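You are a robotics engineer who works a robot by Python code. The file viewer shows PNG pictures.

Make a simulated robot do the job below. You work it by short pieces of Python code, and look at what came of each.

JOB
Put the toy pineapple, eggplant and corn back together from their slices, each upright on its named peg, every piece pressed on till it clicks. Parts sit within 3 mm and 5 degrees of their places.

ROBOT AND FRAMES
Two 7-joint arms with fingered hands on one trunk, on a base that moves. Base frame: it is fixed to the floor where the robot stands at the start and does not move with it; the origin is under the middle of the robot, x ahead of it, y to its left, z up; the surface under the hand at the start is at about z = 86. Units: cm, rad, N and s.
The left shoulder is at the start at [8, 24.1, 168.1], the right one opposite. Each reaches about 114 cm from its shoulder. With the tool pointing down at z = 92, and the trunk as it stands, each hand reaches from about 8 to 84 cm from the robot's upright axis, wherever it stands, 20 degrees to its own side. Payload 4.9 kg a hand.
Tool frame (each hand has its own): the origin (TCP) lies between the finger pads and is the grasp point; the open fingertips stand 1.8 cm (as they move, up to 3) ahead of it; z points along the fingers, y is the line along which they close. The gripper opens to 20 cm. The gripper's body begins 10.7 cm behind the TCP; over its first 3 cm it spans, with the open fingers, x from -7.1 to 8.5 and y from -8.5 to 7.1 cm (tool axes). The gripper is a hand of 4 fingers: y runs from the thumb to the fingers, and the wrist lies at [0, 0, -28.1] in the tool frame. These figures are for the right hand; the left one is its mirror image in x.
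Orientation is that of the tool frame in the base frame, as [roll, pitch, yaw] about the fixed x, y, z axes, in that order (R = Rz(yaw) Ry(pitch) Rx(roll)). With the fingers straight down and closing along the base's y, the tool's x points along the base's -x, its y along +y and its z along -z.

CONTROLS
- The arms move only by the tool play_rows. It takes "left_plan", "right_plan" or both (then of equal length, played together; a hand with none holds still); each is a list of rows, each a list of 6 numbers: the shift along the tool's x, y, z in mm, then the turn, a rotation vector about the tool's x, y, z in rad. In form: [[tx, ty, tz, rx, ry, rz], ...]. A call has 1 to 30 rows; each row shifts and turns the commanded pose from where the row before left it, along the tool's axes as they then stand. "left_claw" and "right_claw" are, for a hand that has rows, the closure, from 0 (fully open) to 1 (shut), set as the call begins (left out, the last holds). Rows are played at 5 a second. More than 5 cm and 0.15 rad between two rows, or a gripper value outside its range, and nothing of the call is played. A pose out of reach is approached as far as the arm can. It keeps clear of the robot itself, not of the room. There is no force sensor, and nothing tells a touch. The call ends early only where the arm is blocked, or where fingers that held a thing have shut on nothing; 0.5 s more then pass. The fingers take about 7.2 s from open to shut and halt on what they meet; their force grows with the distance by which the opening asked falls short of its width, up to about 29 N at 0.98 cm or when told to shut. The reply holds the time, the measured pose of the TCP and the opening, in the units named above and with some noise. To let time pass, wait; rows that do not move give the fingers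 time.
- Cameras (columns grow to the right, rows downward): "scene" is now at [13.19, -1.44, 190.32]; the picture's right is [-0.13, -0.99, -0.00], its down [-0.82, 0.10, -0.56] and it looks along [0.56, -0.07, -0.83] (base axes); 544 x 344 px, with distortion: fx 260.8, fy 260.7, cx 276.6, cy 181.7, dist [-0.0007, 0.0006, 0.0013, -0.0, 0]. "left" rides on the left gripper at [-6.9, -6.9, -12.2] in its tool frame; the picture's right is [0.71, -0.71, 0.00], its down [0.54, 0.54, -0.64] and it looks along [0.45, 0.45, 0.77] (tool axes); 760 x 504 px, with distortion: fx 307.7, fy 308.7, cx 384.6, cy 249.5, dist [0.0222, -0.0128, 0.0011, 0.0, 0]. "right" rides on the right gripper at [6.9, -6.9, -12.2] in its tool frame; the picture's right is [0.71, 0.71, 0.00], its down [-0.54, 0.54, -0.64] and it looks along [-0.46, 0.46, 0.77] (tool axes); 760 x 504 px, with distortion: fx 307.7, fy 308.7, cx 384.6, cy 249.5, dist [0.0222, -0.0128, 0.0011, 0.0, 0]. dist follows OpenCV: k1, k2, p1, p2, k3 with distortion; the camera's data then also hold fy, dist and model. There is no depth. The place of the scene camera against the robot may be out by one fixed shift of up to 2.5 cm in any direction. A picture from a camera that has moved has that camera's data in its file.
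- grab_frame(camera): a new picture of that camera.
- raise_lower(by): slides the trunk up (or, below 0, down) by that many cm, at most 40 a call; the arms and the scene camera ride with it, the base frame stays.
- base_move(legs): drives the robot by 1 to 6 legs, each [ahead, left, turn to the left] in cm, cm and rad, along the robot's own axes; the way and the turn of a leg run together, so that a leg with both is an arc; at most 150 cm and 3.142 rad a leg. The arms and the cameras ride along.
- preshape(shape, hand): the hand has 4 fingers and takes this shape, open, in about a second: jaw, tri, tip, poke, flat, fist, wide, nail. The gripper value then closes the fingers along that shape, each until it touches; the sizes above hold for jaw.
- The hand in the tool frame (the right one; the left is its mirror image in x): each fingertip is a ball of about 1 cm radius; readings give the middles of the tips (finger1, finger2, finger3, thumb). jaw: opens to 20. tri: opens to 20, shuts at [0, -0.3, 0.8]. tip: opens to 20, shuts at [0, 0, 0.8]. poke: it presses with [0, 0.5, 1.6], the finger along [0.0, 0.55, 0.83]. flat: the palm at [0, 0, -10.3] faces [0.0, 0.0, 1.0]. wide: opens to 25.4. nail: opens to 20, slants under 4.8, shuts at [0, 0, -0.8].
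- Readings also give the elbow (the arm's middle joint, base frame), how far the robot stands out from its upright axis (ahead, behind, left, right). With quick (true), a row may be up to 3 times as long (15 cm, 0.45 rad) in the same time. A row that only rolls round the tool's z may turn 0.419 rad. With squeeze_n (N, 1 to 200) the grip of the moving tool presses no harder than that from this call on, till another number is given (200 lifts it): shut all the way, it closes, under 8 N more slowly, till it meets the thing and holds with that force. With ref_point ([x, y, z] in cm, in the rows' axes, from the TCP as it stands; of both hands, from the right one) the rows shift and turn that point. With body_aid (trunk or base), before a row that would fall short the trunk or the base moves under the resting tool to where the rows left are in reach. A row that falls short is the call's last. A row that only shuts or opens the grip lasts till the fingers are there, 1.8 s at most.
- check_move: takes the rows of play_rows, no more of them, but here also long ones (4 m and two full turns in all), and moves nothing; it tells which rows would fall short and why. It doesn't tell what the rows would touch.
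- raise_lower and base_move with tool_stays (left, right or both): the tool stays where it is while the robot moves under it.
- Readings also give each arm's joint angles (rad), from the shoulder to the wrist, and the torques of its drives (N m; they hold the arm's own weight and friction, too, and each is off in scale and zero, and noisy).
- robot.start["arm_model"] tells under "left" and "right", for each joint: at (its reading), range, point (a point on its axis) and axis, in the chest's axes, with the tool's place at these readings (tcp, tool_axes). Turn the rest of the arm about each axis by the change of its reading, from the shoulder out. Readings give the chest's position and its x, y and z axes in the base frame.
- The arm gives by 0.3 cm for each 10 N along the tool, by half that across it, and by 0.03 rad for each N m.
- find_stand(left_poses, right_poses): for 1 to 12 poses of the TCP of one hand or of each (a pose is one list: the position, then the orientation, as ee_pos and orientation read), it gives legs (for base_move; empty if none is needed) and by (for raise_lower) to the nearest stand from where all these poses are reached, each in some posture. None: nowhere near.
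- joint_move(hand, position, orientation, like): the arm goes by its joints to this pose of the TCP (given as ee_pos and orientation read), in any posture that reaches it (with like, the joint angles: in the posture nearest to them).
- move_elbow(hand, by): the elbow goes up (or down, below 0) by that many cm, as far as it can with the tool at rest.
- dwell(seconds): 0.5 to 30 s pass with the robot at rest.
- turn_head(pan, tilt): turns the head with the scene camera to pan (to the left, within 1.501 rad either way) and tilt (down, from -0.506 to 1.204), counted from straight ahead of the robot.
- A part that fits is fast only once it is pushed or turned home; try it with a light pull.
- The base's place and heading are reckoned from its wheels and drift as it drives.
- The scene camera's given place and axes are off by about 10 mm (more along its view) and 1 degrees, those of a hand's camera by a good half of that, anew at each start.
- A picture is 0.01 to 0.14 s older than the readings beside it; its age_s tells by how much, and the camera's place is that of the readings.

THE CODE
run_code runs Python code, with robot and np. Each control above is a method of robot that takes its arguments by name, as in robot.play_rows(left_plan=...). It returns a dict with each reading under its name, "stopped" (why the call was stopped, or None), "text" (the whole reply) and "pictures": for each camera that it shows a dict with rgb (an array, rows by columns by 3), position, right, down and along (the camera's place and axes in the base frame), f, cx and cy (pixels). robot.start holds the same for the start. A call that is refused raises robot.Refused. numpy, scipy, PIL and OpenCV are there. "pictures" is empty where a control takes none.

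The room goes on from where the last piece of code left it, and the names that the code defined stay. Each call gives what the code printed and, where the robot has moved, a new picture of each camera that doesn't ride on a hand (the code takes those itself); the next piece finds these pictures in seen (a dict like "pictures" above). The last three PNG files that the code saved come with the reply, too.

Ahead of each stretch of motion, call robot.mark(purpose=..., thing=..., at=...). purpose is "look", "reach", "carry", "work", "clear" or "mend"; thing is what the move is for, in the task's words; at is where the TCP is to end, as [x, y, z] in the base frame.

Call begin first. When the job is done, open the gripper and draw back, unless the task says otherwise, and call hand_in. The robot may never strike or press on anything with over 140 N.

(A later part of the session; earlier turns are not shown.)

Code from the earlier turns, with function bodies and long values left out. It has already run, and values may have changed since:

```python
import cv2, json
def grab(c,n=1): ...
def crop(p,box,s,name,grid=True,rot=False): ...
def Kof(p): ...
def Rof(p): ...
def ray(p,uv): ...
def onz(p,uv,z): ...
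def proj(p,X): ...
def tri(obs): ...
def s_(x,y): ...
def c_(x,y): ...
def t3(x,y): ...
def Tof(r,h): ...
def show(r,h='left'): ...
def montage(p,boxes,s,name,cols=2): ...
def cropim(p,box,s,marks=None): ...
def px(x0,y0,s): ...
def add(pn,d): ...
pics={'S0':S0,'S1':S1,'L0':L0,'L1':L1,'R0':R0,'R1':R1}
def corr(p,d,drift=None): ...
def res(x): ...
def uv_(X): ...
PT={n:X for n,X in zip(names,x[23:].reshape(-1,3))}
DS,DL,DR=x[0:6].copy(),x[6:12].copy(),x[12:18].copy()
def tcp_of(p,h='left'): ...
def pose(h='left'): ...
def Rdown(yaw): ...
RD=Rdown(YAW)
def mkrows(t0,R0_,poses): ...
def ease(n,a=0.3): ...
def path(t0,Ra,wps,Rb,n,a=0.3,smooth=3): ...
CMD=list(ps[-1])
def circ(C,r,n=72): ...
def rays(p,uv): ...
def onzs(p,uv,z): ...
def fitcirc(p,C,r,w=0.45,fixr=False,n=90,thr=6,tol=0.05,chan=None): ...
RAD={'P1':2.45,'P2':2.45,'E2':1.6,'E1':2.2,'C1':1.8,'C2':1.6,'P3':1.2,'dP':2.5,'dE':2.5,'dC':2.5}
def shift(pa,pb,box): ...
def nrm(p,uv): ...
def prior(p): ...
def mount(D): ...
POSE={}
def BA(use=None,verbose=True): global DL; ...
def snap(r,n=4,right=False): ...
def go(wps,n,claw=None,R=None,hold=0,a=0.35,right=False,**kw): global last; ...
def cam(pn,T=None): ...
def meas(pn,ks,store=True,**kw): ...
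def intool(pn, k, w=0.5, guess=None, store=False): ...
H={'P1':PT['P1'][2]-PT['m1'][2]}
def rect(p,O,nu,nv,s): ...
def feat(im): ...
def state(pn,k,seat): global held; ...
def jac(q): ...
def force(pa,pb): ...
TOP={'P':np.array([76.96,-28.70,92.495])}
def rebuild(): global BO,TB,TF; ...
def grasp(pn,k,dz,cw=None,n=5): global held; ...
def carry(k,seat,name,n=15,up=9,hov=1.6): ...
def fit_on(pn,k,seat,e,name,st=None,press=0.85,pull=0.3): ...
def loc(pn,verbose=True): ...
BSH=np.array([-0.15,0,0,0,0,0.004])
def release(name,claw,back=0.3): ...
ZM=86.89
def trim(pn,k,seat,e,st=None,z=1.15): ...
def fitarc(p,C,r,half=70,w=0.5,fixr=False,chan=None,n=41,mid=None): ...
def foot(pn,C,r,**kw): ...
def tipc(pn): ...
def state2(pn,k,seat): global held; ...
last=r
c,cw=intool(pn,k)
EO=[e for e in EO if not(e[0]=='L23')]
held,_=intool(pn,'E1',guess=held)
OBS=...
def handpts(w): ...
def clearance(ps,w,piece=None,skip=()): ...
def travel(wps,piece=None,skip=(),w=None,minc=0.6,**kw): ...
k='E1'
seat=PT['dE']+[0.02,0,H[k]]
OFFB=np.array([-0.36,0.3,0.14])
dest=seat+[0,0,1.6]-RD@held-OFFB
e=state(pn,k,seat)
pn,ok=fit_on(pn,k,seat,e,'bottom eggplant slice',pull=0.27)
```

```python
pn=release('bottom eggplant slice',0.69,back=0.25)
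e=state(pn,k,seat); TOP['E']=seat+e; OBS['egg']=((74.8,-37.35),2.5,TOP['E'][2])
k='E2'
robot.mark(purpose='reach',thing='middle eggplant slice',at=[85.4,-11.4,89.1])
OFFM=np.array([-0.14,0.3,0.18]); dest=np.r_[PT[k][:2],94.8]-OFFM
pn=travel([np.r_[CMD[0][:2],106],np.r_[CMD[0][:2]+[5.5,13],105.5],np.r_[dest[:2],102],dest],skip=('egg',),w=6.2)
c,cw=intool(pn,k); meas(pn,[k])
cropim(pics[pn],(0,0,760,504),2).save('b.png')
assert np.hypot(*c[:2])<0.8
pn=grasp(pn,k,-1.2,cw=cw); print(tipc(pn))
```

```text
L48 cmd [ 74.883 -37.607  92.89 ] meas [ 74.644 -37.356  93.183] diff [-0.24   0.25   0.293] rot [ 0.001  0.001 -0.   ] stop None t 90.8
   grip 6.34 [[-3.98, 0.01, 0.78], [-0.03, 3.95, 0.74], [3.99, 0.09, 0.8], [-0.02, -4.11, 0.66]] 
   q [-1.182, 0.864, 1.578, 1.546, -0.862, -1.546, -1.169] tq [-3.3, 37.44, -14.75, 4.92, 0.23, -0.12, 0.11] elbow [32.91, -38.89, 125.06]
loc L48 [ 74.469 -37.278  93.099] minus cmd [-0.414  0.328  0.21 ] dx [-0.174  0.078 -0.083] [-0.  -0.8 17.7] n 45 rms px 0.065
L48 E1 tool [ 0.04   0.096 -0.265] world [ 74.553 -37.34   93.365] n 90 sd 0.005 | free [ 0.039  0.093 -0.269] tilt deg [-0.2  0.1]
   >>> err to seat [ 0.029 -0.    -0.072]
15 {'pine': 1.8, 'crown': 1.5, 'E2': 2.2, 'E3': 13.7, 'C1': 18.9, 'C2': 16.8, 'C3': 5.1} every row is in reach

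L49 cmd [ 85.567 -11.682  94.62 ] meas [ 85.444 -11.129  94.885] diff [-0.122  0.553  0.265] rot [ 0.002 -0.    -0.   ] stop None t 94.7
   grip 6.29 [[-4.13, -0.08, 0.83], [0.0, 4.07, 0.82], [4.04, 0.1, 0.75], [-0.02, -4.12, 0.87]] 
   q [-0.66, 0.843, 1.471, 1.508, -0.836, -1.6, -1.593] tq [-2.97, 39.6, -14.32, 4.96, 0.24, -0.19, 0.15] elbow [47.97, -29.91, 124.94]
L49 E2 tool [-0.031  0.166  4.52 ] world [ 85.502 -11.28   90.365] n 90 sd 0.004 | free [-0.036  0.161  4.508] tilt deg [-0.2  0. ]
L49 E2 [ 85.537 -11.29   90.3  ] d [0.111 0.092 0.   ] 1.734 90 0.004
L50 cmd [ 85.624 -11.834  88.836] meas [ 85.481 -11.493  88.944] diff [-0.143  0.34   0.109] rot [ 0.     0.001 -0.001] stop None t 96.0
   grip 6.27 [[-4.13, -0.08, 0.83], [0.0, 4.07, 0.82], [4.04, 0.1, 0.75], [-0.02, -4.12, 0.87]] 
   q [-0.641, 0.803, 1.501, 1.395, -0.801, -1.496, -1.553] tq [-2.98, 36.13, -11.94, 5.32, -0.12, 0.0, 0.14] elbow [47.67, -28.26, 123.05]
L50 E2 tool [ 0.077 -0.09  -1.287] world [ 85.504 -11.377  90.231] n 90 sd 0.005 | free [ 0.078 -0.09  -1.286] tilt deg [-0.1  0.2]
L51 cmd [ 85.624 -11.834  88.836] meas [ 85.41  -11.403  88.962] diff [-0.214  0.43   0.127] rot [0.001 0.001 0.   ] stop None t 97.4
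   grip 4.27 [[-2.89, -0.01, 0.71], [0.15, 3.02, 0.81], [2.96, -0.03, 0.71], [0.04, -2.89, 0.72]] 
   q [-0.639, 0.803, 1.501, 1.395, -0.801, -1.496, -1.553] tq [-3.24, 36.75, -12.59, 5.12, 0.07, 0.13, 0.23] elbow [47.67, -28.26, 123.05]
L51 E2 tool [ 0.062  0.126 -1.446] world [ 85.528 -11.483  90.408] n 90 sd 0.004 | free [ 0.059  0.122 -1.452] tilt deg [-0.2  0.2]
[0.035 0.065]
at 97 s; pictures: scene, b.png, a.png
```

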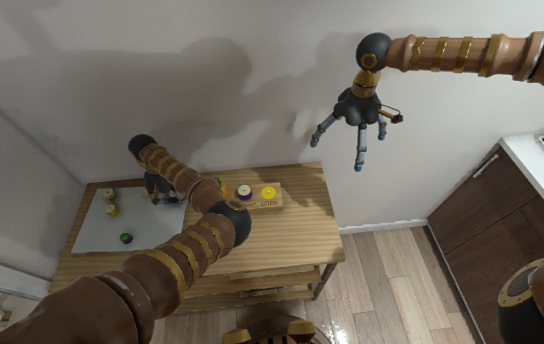

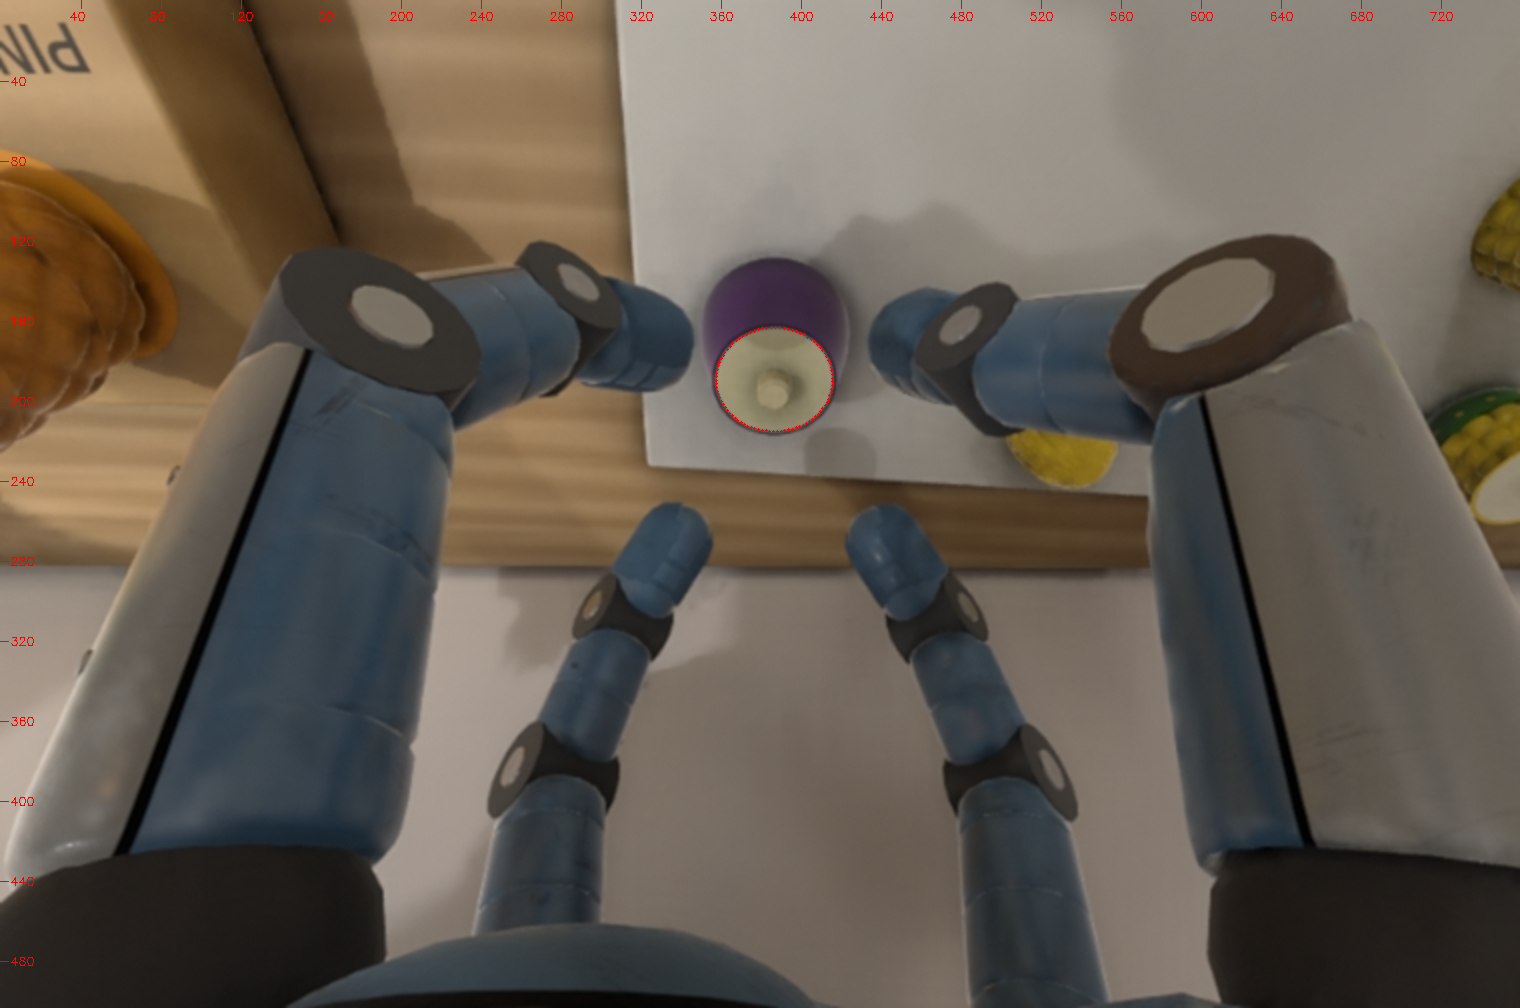

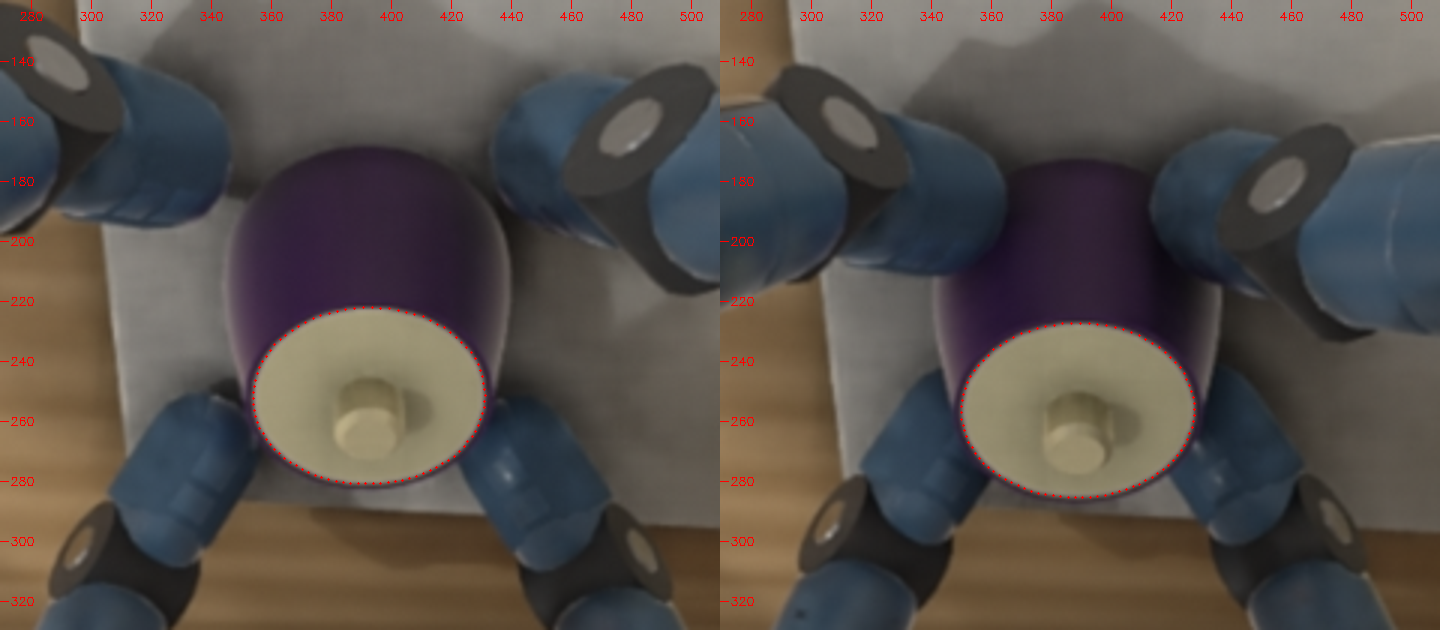

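```python
del OBS['E2']
H[k]=PT[k][2]-ZM-0.04; seat=np.array([74.535,-37.34,TOP['E'][2]+H[k]])
OFFB=np.array([-0.42,0.3,0.2])
dest=seat+[0,0,1.6]-RD@held-OFFB
robot.mark(purpose='carry',thing='middle eggplant slice onto the bottom slice',at=[74.7,-37.3,95.3])
pn=travel([np.r_[CMD[0][:2],102],np.r_[dest[:2]+[5.5,13],106],np.r_[dest[:2],106.2],dest],piece=(2.5,2.0),skip=('egg',),right=True)
e=state(pn,k,seat); ph=pn
pn,e=trim(pn,k,seat,e*[0.9,0.9,1])
assert np.hypot(*e[:2])<0.15
pn,ok=fit_on(pn,k,seat,e,'middle eggplant slice',pull=0.25); print(ok)
montage(None,[(pics[pn],(310,120,470,300)),(pics.get('R'+pn[1:]) or grab('right',4),(470,200,630,380))],5,'a.png')
```

```text
16 {'pine': 2.2, 'crown': 1.8, 'E3': 12.4, 'C1': 17.8, 'C2': 15.6, 'C3': 3.1} every row is in reach

L52 cmd [ 74.838 -37.562  96.689] meas [ 74.697 -37.192  96.627] diff [-0.141  0.369 -0.062] rot [0.002 0.002 0.   ] stop None t 101.0
   grip 4.19 [[-2.91, 0.11, 0.71], [0.0, 3.1, 0.8], [2.96, -0.03, 0.71], [-0.02, -2.85, 0.69]] 
   q [-1.185, 0.888, 1.546, 1.604, -0.887, -1.609, -1.192] tq [-2.95, 37.41, -14.98, 4.93, 0.34, -0.05, 0.24] elbow [32.82, -39.77, 126.0]
loc L52 [ 74.485 -37.181  96.675] minus cmd [-0.353  0.38  -0.014] dx [-0.212  0.011  0.048] [-0.4 -1.3 17.6] n 48 rms px 0.02
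L52 E2 tool [ 0.096  0.194 -1.429] world [ 74.668 -37.299  98.104] n 90 sd 0.009 | free [ 0.078  0.171 -1.463] tilt deg [-0.7  0.2]
   >>> err to seat [0.133 0.041 1.369]
L53 cmd [ 74.719 -37.598  96.47 ] meas [ 74.492 -37.386  96.514] diff [-0.227  0.212  0.044] rot [ 0.002  0.001 -0.   ] stop None t 101.5
   grip 4.19 [[-2.91, 0.11, 0.71], [0.0, 3.1, 0.8], [2.96, -0.03, 0.71], [-0.02, -2.85, 0.69]] 
   q [-1.19, 0.887, 1.548, 1.606, -0.885, -1.607, -1.19] tq [-3.04, 37.82, -15.3, 4.87, 0.28, -0.05, 0.07] elbow [32.63, -39.71, 126.19]
loc L53 [ 74.425 -37.245  96.615] minus cmd [-0.294  0.353  0.145] dx [-0.067  0.141  0.101] [-0.6 -0.5 17.4] n 48 rms px 0.022
L53 E2 tool [ 0.095  0.192 -1.432] world [ 74.606 -37.362  98.047] n 90 sd 0.009 | free [ 0.077  0.171 -1.464] tilt deg [-0.7  0.2]
   >>> err to seat [ 0.071 -0.022  1.312]
L54 cmd [ 74.662 -37.58   95.059] meas [ 74.504 -37.273  95.319] diff [-0.158  0.307  0.261] rot [ 0.003 -0.    -0.   ] stop None t 102.6
   grip 4.19 [[-2.91, 0.11, 0.71], [0.0, 3.1, 0.8], [2.96, -0.03, 0.71], [-0.02, -2.85, 0.69]] 
   q [-1.19, 0.873, 1.555, 1.587, -0.873, -1.59, -1.178] tq [-4.03, 37.13, -14.68, 3.58, 0.6, -0.5, 0.22] elbow [32.88, -39.2, 125.57]
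loc L54 [ 74.333 -37.214  95.379] minus cmd [-0.329  0.366  0.321] dx [-0.171  0.059  0.06 ] [-0.  -0.2 18. ] n 48 rms px 0.02
L54 E2 tool [ 0.086  0.188 -1.451] world [ 74.503 -37.334  96.83 ] n 90 sd 0.007 | free [ 0.074  0.173 -1.474] tilt deg [-0.5  0.2]
   >>> err to seat [-0.032  0.006  0.095]
   force on hand (chest axes) [1.  1.5 2.3]
L55 cmd [ 74.662 -37.58   94.309] meas [ 74.563 -37.246  95.231] diff [-0.099  0.334  0.923] rot [ 0.003 -0.001 -0.001] stop None t 103.5
   grip 4.27 [[-2.91, 0.11, 0.71], [0.0, 3.1, 0.8], [2.96, -0.03, 0.71], [-0.02, -2.85, 0.69]] 
   q [-1.185, 0.871, 1.552, 1.578, -0.869, -1.587, -1.176] tq [-4.02, 29.82, -7.4, 0.31, 0.98, 0.43, 0.14] elbow [32.53, -39.18, 125.43]
loc L55 [ 74.378 -37.212  95.267] minus cmd [-0.284  0.368  0.958] dx [-0.185  0.034  0.036] [-0.4  0.6 18.1] n 48 rms px 0.02
L55 E2 tool [ 0.079  0.191 -1.51 ] world [ 74.544 -37.339  96.777] n 90 sd 0.006 | free [ 0.067  0.178 -1.531] tilt deg [-0.4  0. ]
   >>> err to seat [0.009 0.001 0.042]
   force on hand (chest axes) [-2.1  0.5 22.1]
deflection 0.8132364552550939
L56 cmd [ 74.662 -37.58   95.422] meas [ 74.484 -37.301  95.468] diff [-0.178  0.279  0.047] rot [ 0.003  0.001 -0.003] stop None t 104.3
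   grip 4.27 [[-2.91, 0.11, 0.71], [0.08, 3.07, 0.87], [2.96, -0.03, 0.71], [-0.02, -2.85, 0.69]] 
   q [-1.192, 0.88, 1.562, 1.59, -0.88, -1.587, -1.185] tq [-5.34, 40.01, -17.19, 5.17, 0.43, -0.97, 0.2] elbow [32.69, -39.41, 125.53]
loc L56 [ 74.342 -37.224  95.338] minus cmd [-0.32   0.356 -0.083] dx [-0.143  0.077 -0.13 ] [-0.2 -0.5 18.7] n 48 rms px 0.019
L56 E2 tool [ 0.103  0.168 -1.467] world [ 74.516 -37.32   96.805] n 90 sd 0.007 | free [ 0.093  0.156 -1.486] tilt deg [-0.5  0.2]
   >>> err to seat [-0.019  0.02   0.07 ]
   force on hand (chest axes) [ 2.9  2.1 -5.7]
rise 0.02865261506627803 deflection -0.2285163816570872
True
at 104 s; pictures: scene, a.png
```

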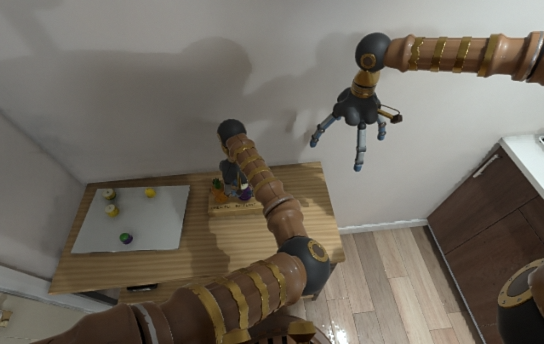

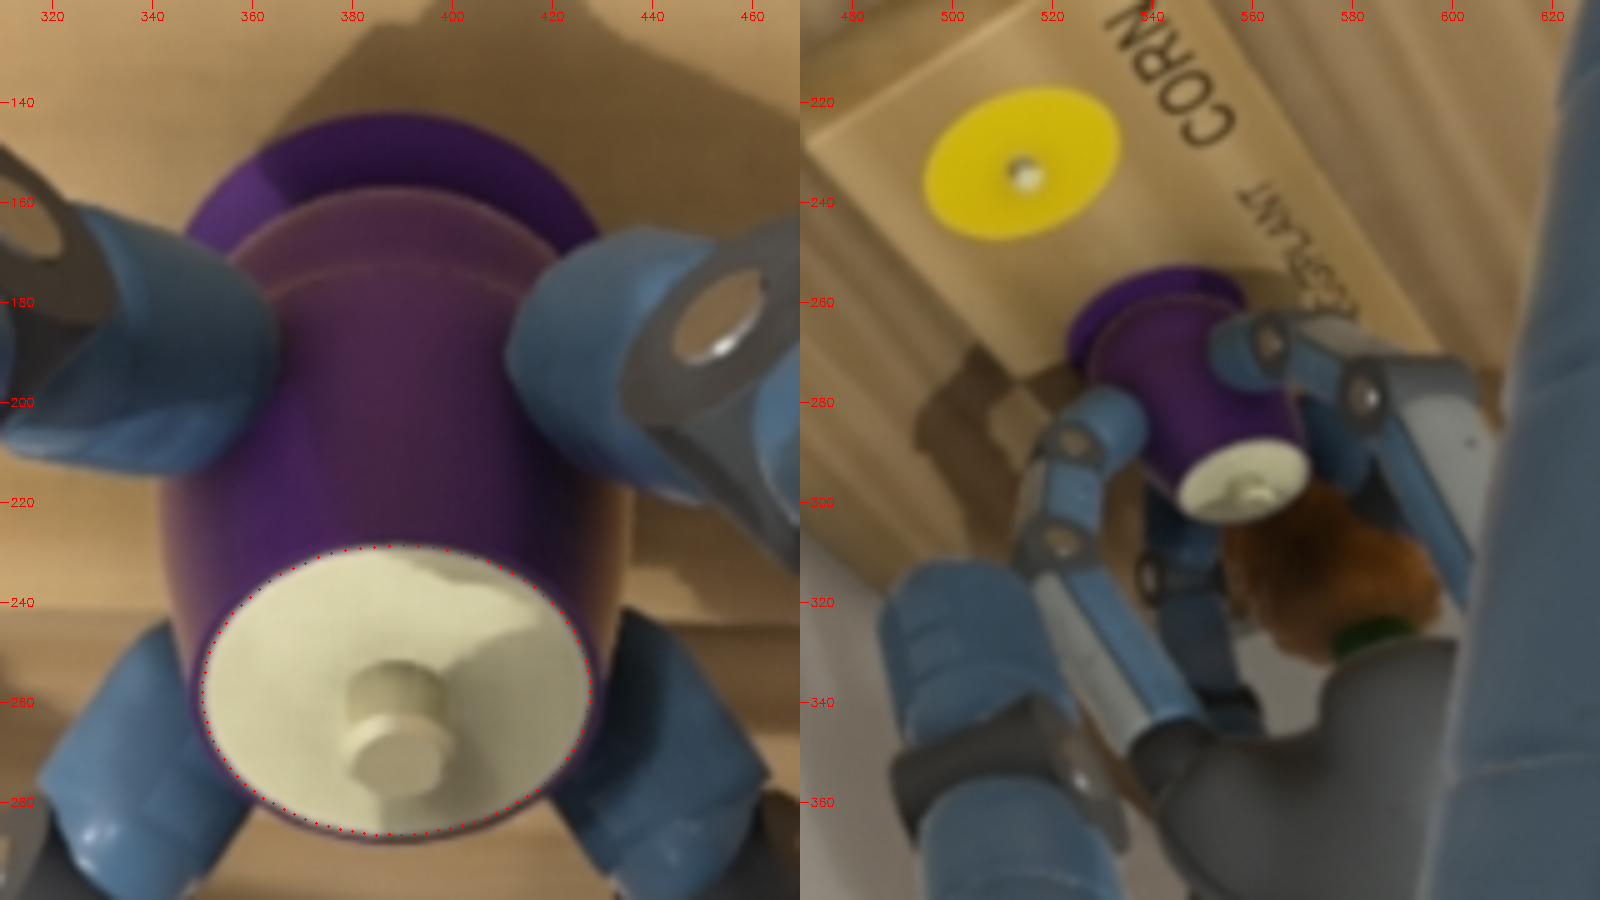

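```python
pn=release('middle eggplant slice',0.72,back=0.22)
e=state(pn,k,seat); TOP['E']=seat+e; OBS['egg']=((74.7,-37.4),2.5,TOP['E'][2])
k='E3'
robot.mark(purpose='reach',thing='eggplant top',at=[74.4,7.7,89.1])
OFFM=np.array([-0.17,0.4,0.18]); dest=np.r_[PT[k][:2],95.5]-OFFM
pn=travel([np.r_[CMD[0][:2],106],np.r_[CMD[0][:2]+[0,13],106],np.r_[dest[:2],102],dest],skip=('egg',),w=5.7)
C,r_=foot(pn,PT[k][:2],1.82); t,R=prior(pics[pn])
assert np.hypot(*(C-t)[:2])<0.8
pa=go([CMD[0]+np.r_[(C-t)[:2],-1.0],CMD[0]+np.r_[C[:2],ZM+2.2]-t],5)
C,r_=foot(pa,C[:2],r_,half=50)
montage(None,[(pics[pn],(310,100,470,320)),(pics[pa],(310,130,470,350))],5,'a.png')
```

```text
L57 cmd [ 74.662 -37.58   95.202] meas [ 74.485 -37.306  95.495] diff [-0.177  0.274  0.293] rot [ 0.001  0.001 -0.001] stop None t 105.4
   grip 5.71 [[-3.61, 0.09, 0.84], [0.14, 3.82, 0.76], [3.82, -0.02, 0.79], [-0.04, -3.69, 0.79]] 
   q [-1.19, 0.88, 1.562, 1.588, -0.878, -1.587, -1.185] tq [-3.8, 37.36, -14.98, 4.58, 0.21, -0.24, 0.19] elbow [32.7, -39.55, 125.51]
loc L57 [ 74.379 -37.228  95.373] minus cmd [-0.283  0.352  0.171] dx [-0.105  0.079 -0.122] [-0.3 -0.6 17.9] n 48 rms px 0.024
L57 E2 tool [ 0.074  0.158 -1.427] world [ 74.525 -37.326  96.8  ] n 90 sd 0.006 | free [ 0.061  0.143 -1.451] tilt deg [-0.4  0. ]
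   >>> err to seat [-0.01   0.014  0.065]
20 {'pine': 1.8, 'crown': 1.9, 'E3': 2.6, 'C1': 14.5, 'C2': 8.2, 'C3': 12.9} every row is in reach

L58 cmd [74.58  7.33 95.32] meas [74.492  7.664 95.462] diff [-0.088  0.334  0.142] rot [ 0.001  0.001 -0.   ] stop None t 109.8
   grip 5.67 [[-3.89, -0.02, 0.81], [-0.01, 3.82, 0.77], [3.82, -0.02, 0.79], [-0.04, -3.69, 0.79]] 
   q [-0.543, 0.782, 1.649, 1.799, -0.782, -1.677, -2.04] tq [-3.53, 29.92, -13.51, 4.74, 0.29, 0.09, 0.2] elbow [48.99, -25.33, 122.25]
L58 foot [74.504  7.749 86.89 ] r 1.838 sd 0.008 tool [ 0.057 -0.055  8.573]
L59 cmd [74.592  7.415 88.948] meas [74.441  7.766 89.089] diff [-0.151  0.351  0.142] rot [ 0.001  0.001 -0.   ] stop None t 111.1
   grip 5.67 [[-3.89, -0.02, 0.81], [-0.01, 3.82, 0.77], [3.82, -0.02, 0.79], [-0.04, -3.69, 0.79]] 
   q [-0.543, 0.737, 1.702, 1.684, -0.726, -1.567, -1.997] tq [-3.19, 28.63, -12.31, 5.94, 0.37, 0.13, 0.13] elbow [47.81, -24.33, 120.49]
L59 foot [74.377  7.729 86.89 ] r 1.833 sd 0.007 tool [-0.073  0.003  2.199]
at 111 s; pictures: scene, a.png
```

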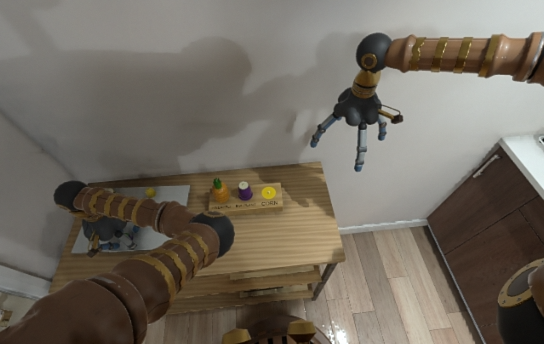

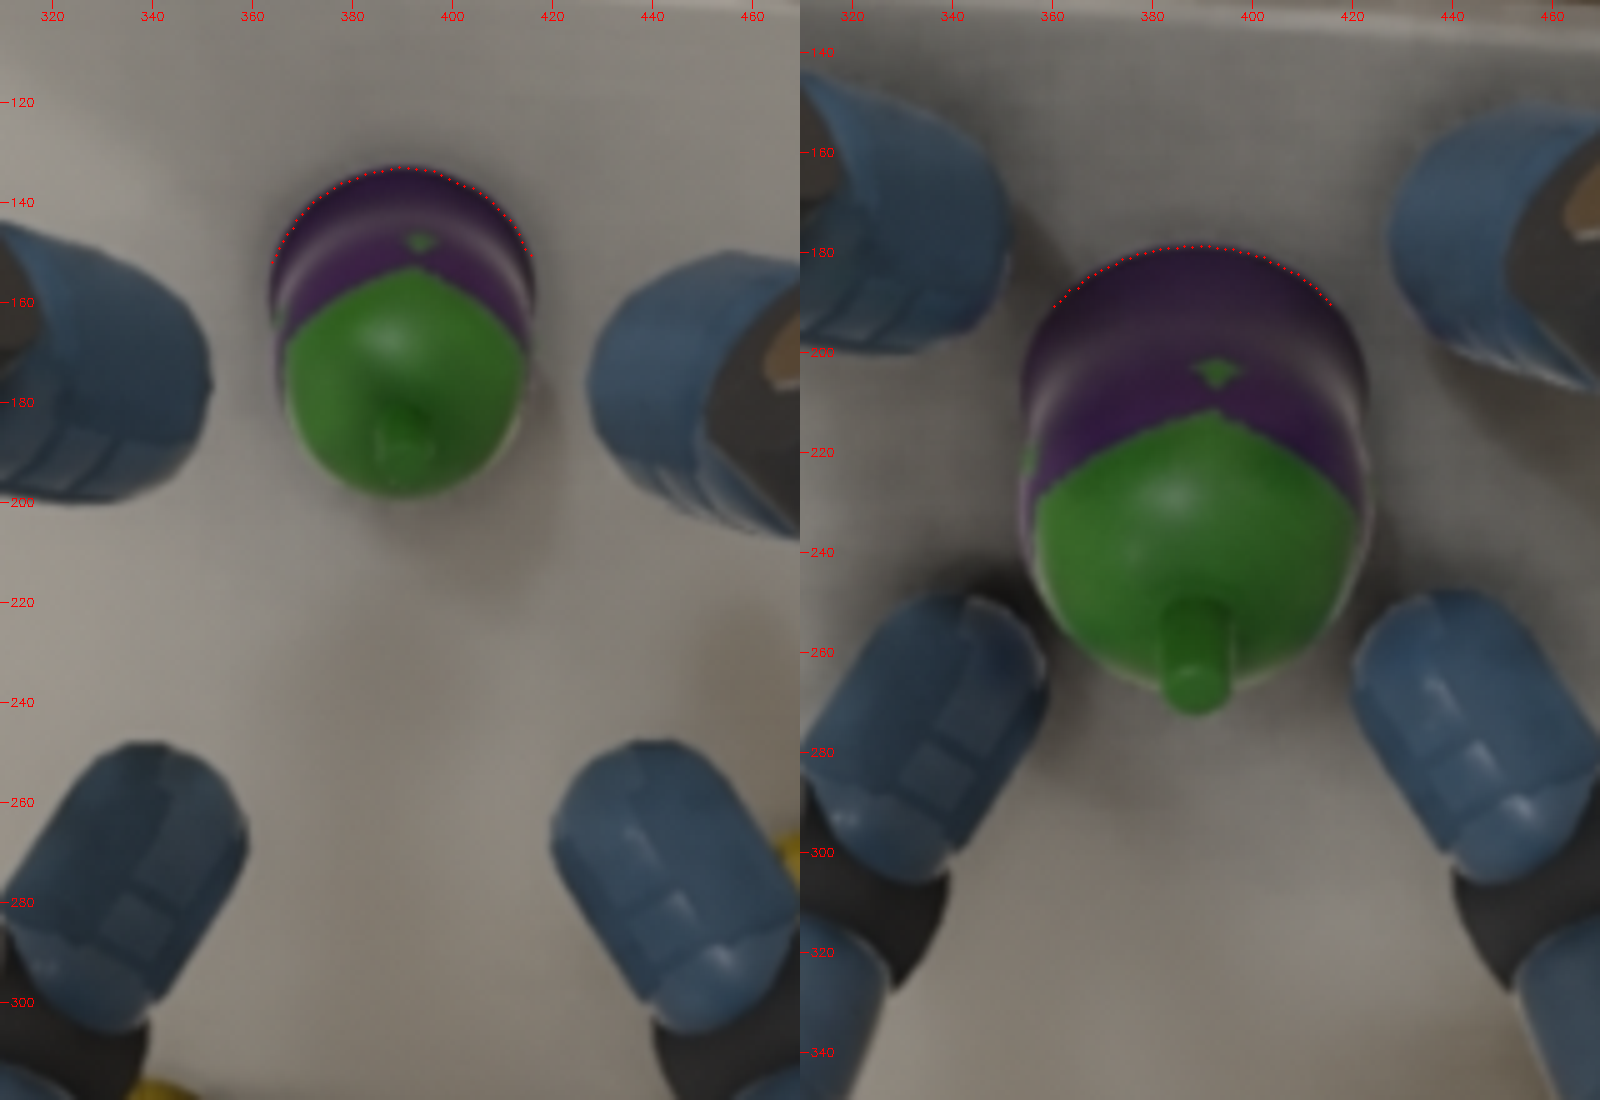

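```python
pb=go([],0,claw=1.0,hold=1); print(tipc(pb))
def pshift(pa,pb,b):
    g=lambda p:pics[p]['rgb'].astype(np.float32)
    m=cv2.matchTemplate(g(pb)[b[1]-15:b[3]+15,b[0]-15:b[2]+15],g(pa)[b[1]:b[3],b[0]:b[2]],cv2.TM_CCOEFF_NORMED); a,c=np.unravel_index(m[1:-1,1:-1].argmax(),(29,29)); a+=1;c+=1
    sub=lambda l,c,r:0.5*(l-r)/(l-2*c+r)
    return np.array([c-15+sub(*m[a,c-1:c+2]),a-15+sub(*m[a-1:a+2,c]),m.max()])
print(pshift(pa,pb,(362,212,416,262)),pshift(pa,pb,(378,245,400,276)),pshift(pa,pb,(382,196,402,218)))
foot(pb,np.r_[C[:2],ZM+0.15],1.833,half=22,fixr=True)
montage(None,[(pics[pa],(340,160,440,300)),(pics[pb],(340,160,440,300))],8,'a.png')
```

```text
L60 cmd [74.592  7.415 88.948] meas [74.441  7.757 89.108] diff [-0.152  0.342  0.16 ] rot [ 0.002  0.    -0.   ] stop None t 113.1
   grip 2.92 [[-2.4, 0.07, 0.79], [0.08, 2.2, 0.81], [2.24, -0.1, 0.67], [0.04, -2.29, 0.73]] 
   q [-0.545, 0.737, 1.702, 1.686, -0.726, -1.567, -1.997] tq [-3.1, 29.12, -12.53, 5.9, 0.18, -0.04, 0.12] elbow [47.81, -24.33, 120.49]
[-0.08  -0.045]
[1.019 1.569 0.932] [1.417 1.48  0.966] [0.328 1.556 0.944]
L60 foot [74.394  7.781 87.04 ] r 1.833 sd 0.005 tool [-0.03  -0.041  2.068]
at 113 s; pictures: scene, a.png
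```

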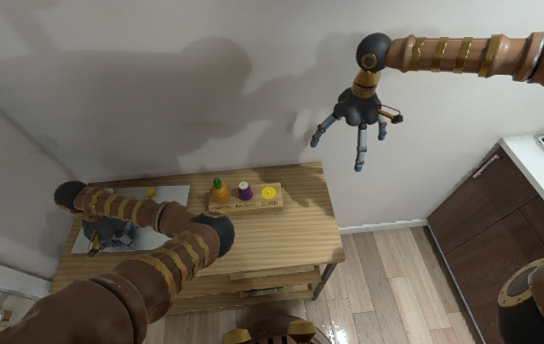

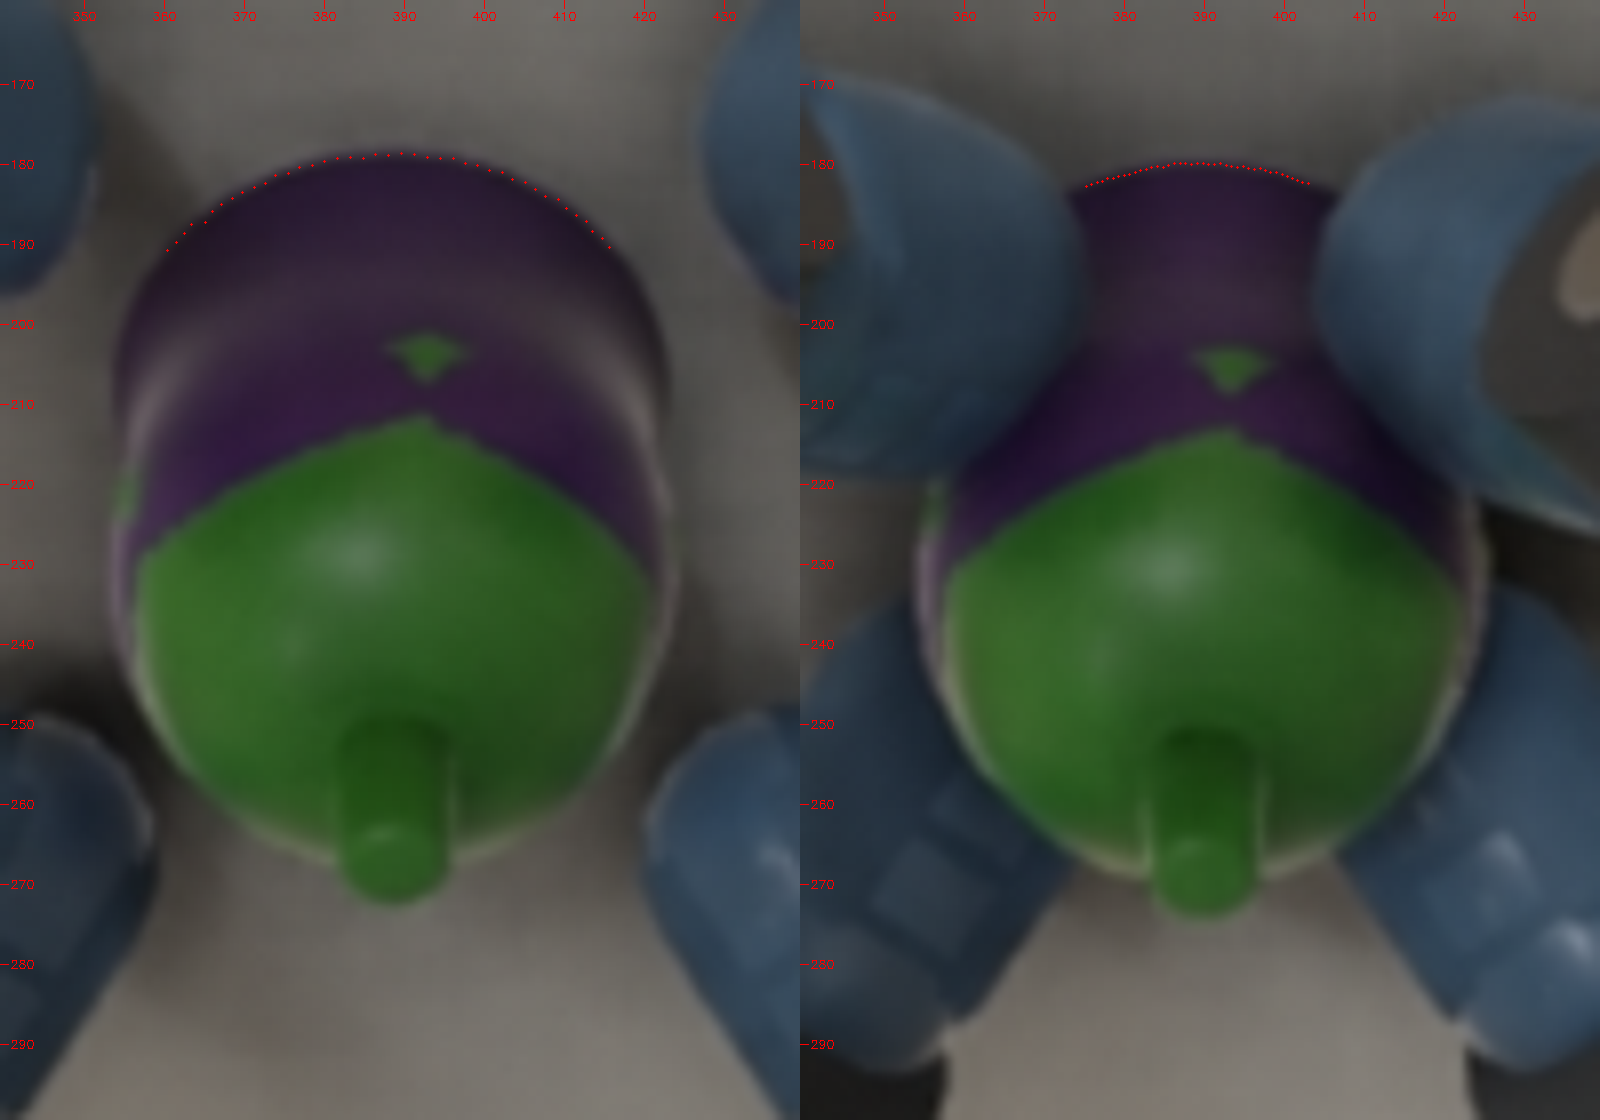

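```python
del OBS['E3']
held=np.array([-0.03,-0.02,2.07]); REF=dict(pn=pb,held=held.copy(),box=(364,208,416,250),dist=13.2)
seat=np.array([74.52,-37.33,TOP['E'][2]-0.02]); OFFB=np.array([-0.32,0.33,0.12])
dest=seat+[0,0,1.6]-RD@held-OFFB
robot.mark(purpose='carry',thing='eggplant top onto the middle slice',at=[74.7,-37.4,98.9])
pn=travel([np.r_[CMD[0][:2],100],np.r_[dest[:2]+[0,15],106],np.r_[dest[:2],106],dest],piece=(1.9,2.1),skip=('egg',),right=True)
e=state2(pn,k,seat)
print(pshift(pb,pn,(378,245,400,276)),pshift(pb,pn,(382,196,402,218)))
t,R=POSE[pn]; foot(pn,t+R@held,1.833,half=20,fixr=True,w=0.2,chan=(1,0,0))
montage(None,[(pics[pn],(330,130,450,290)),(pics['R'+pn[1:]],(500,230,620,390))],7,'a.png')
```

```text
19 {'pine': 4.0, 'crown': 1.9, 'C1': 12.7, 'C2': 5.7, 'C3': 11.3} every row is in reach

L61 cmd [ 74.876 -37.662 100.33 ] meas [ 74.757 -37.269 100.684] diff [-0.119  0.393  0.354] rot [0.002 0.001 0.001] stop None t 117.2
   grip 2.88 [[-2.4, 0.07, 0.79], [0.08, 2.18, 0.85], [2.15, -0.02, 0.67], [-0.03, -2.24, 0.72]] 
   q [-1.187, 1.019, 1.611, 1.66, -1.018, -1.581, -1.276] tq [-2.54, 39.2, -16.91, 3.58, 0.27, 0.02, 0.09] elbow [33.1, -42.94, 130.51]
loc L61 [ 74.579 -37.247 100.64 ] minus cmd [-0.297  0.415  0.31 ] dx [-0.178  0.022 -0.044] [-0.6 -0.8 17.2] n 48 rms px 0.017
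   shift px -2.42 0.15 ncc 0.86 held [-0.103  0.053  2.06 ] tips [-0.125 -0.03 ] 
   >>> err to seat [-0.003 -0.013  1.799]
[-1.172  0.85   0.906] [-0.221 -0.062  0.948]
L61 foot [ 74.5   -37.239  98.579] r 1.833 sd 0.001 tool [-0.064 -0.045  2.06 ]
at 117 s; pictures: scene, a.png
```

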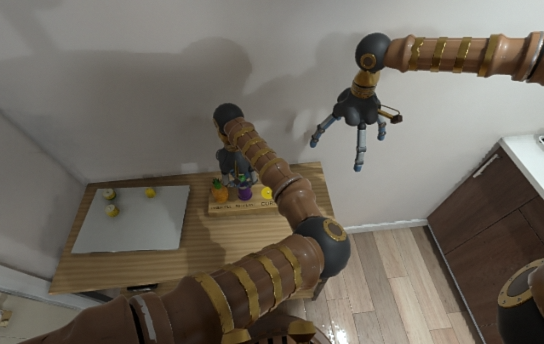

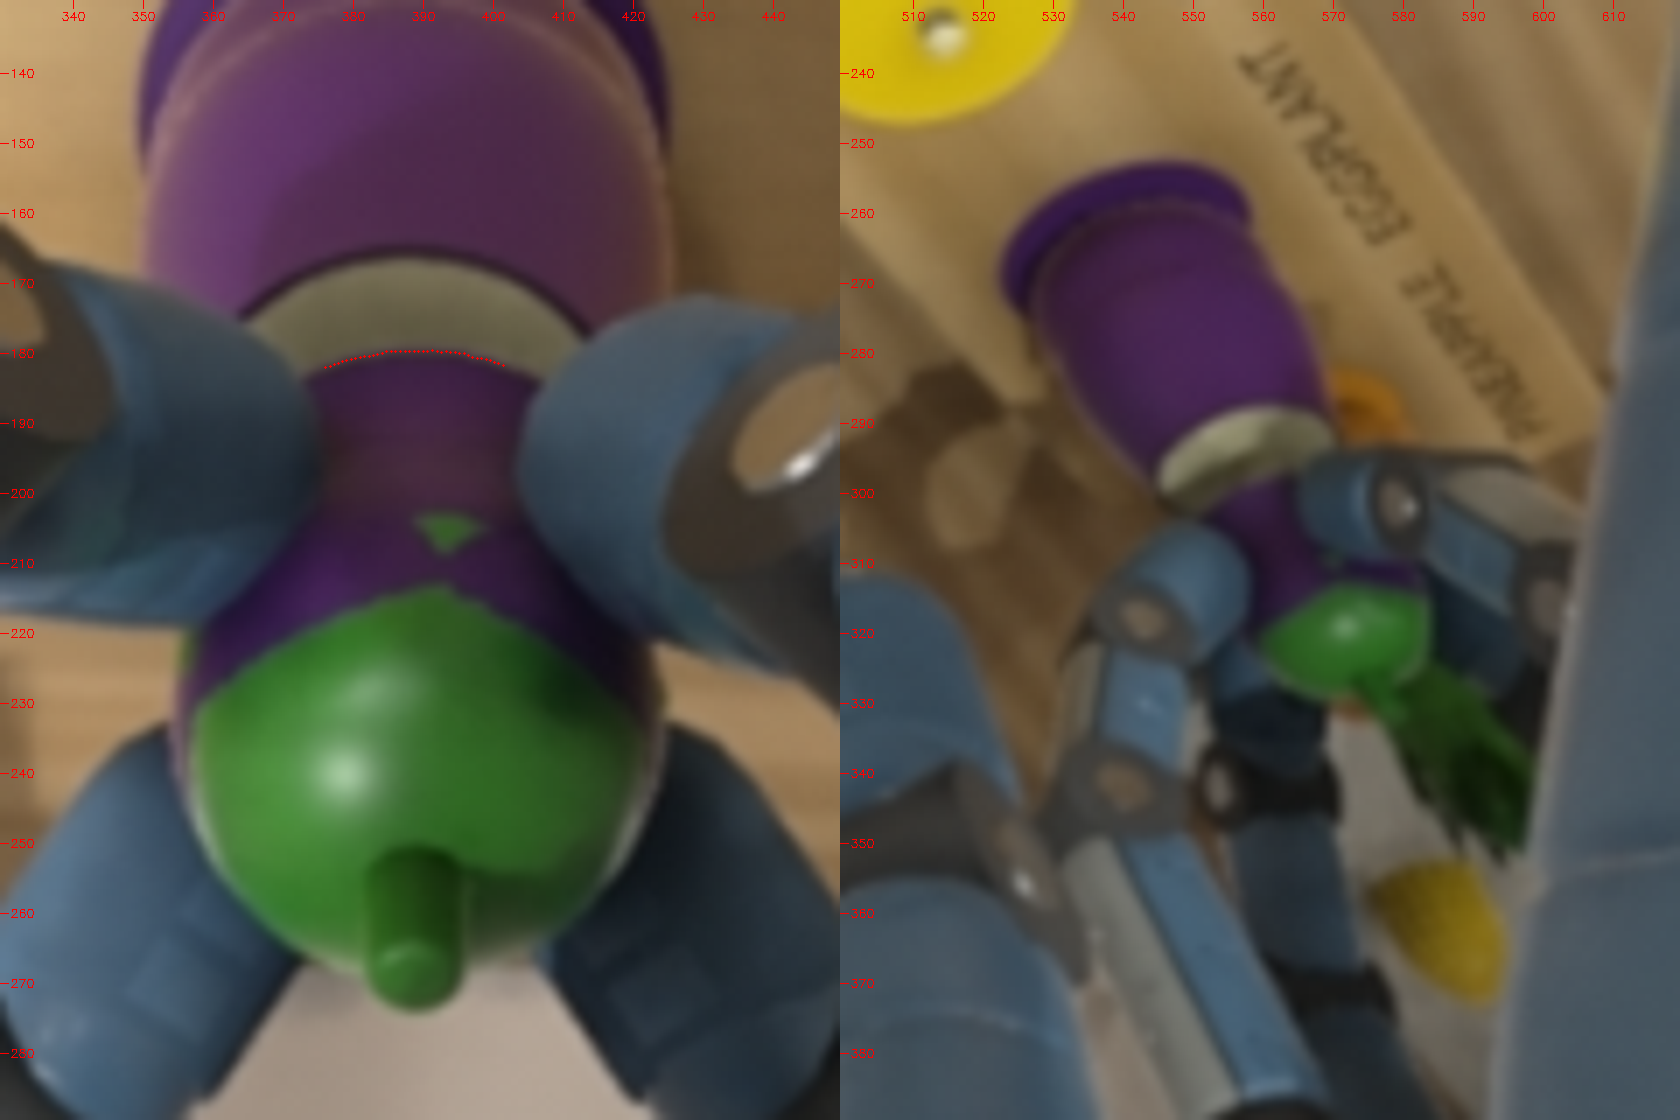

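```python
REF.update(pn=pn,held=np.array([-0.06,-0.03,2.07]),box=(376,197,408,222),dist=13.6)
e=state2(pn,k,seat)
pn,ok=fit_on(pn,k,seat,e,'eggplant top',st=state2,pull=0.35); print(ok)
montage(None,[(pics[pn],(330,130,450,290)),(pics.get('R'+pn[1:]) or grab('right',4),(500,230,620,390))],7,'a.png')
```

```text
loc L61 [ 74.579 -37.247 100.64 ] minus cmd [-0.297  0.415  0.31 ] dx [-0.178  0.022 -0.044] [-0.6 -0.8 17.2] n 48 rms px 0.017
   shift px -0.0 0.03 ncc 1.0 held [-0.06  -0.03   2.068] tips [-0.125 -0.03 ] 
   >>> err to seat [-0.008  0.08   1.791]
L62 cmd [ 74.883 -37.726  98.439] meas [ 74.6   -37.405  98.882] diff [-0.283  0.321  0.443] rot [ 0.     0.003 -0.   ] stop None t 118.5
   grip 2.94 [[-2.4, 0.07, 0.79], [0.08, 2.18, 0.85], [2.15, -0.02, 0.67], [-0.03, -2.24, 0.72]] 
   q [-1.183, 1.002, 1.621, 1.63, -0.997, -1.56, -1.262] tq [-1.9, 36.08, -13.4, 2.12, 0.58, 0.97, 0.15] elbow [33.31, -42.6, 129.71]
loc L62 [ 74.57  -37.324  98.923] minus cmd [-0.313  0.403  0.484] dx [-0.03   0.082  0.041] [ 0.  -1.8 17. ] n 48 rms px 0.022
   shift px 0.33 0.37 ncc 0.99 held [-0.05  -0.04   2.046] tips [-0.125 -0.03 ] 
   >>> err to seat [-0.015  0.016  0.097]
   force on hand (chest axes) [-3.3 -0.7 10.4]
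L63 cmd [ 74.883 -37.726  97.689] meas [ 74.662 -37.424  98.77 ] diff [-0.22   0.302  1.082] rot [ 0.003  0.001 -0.001] stop None t 119.4
   grip 2.96 [[-2.26, -0.06, 0.68], [0.02, 2.23, 0.68], [2.2, -0.06, 0.7], [-0.03, -2.24, 0.72]] 
   q [-1.18, 0.998, 1.618, 1.62, -0.998, -1.559, -1.255] tq [-3.99, 27.51, -5.27, -1.32, 1.92, 1.4, 0.21] elbow [33.47, -42.35, 129.82]
loc L63 [ 74.58  -37.349  98.86 ] minus cmd [-0.303  0.377  1.171] dx [-0.083  0.075  0.089] [-1.3 -0.8 17.7] n 48 rms px 0.023
   shift px 0.8 0.99 ncc 0.99 held [-0.035 -0.055  2.005] tips [-0.03  -0.005] 
   >>> err to seat [0.    0.014 0.075]
   force on hand (chest axes) [-5.9  1.  32.6]
deflection 0.8616526838523981
L64 cmd [ 74.883 -37.726  98.95 ] meas [ 74.717 -37.462  98.905] diff [-0.165  0.265 -0.046] rot [ 0.004  0.006 -0.   ] stop None t 120.2
   grip 2.95 [[-2.26, -0.06, 0.68], [0.02, 2.23, 0.68], [2.2, -0.06, 0.7], [-0.03, -2.24, 0.72]] 
   q [-1.182, 1.011, 1.627, 1.632, -1.009, -1.559, -1.267] tq [-3.28, 41.04, -18.72, 4.03, 0.78, 0.99, 0.11] elbow [33.38, -42.7, 129.79]
loc L64 [ 74.56  -37.344  98.938] minus cmd [-0.323  0.382 -0.012] dx [-0.158  0.117  0.033] [-1.8 -4.7 16.4] n 48 rms px 0.02
   shift px 0.86 -0.0 ncc 0.99 held [-0.033 -0.057  2.07 ] tips [-0.03  -0.005] 
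   >>> err to seat [-0.021  0.021  0.088]
   force on hand (chest axes) [-3.7  0.4 -1.8]
rise 0.012849127470474286 deflection -0.3218300119409889
True
at 120 s; pictures: scene, a.png
```

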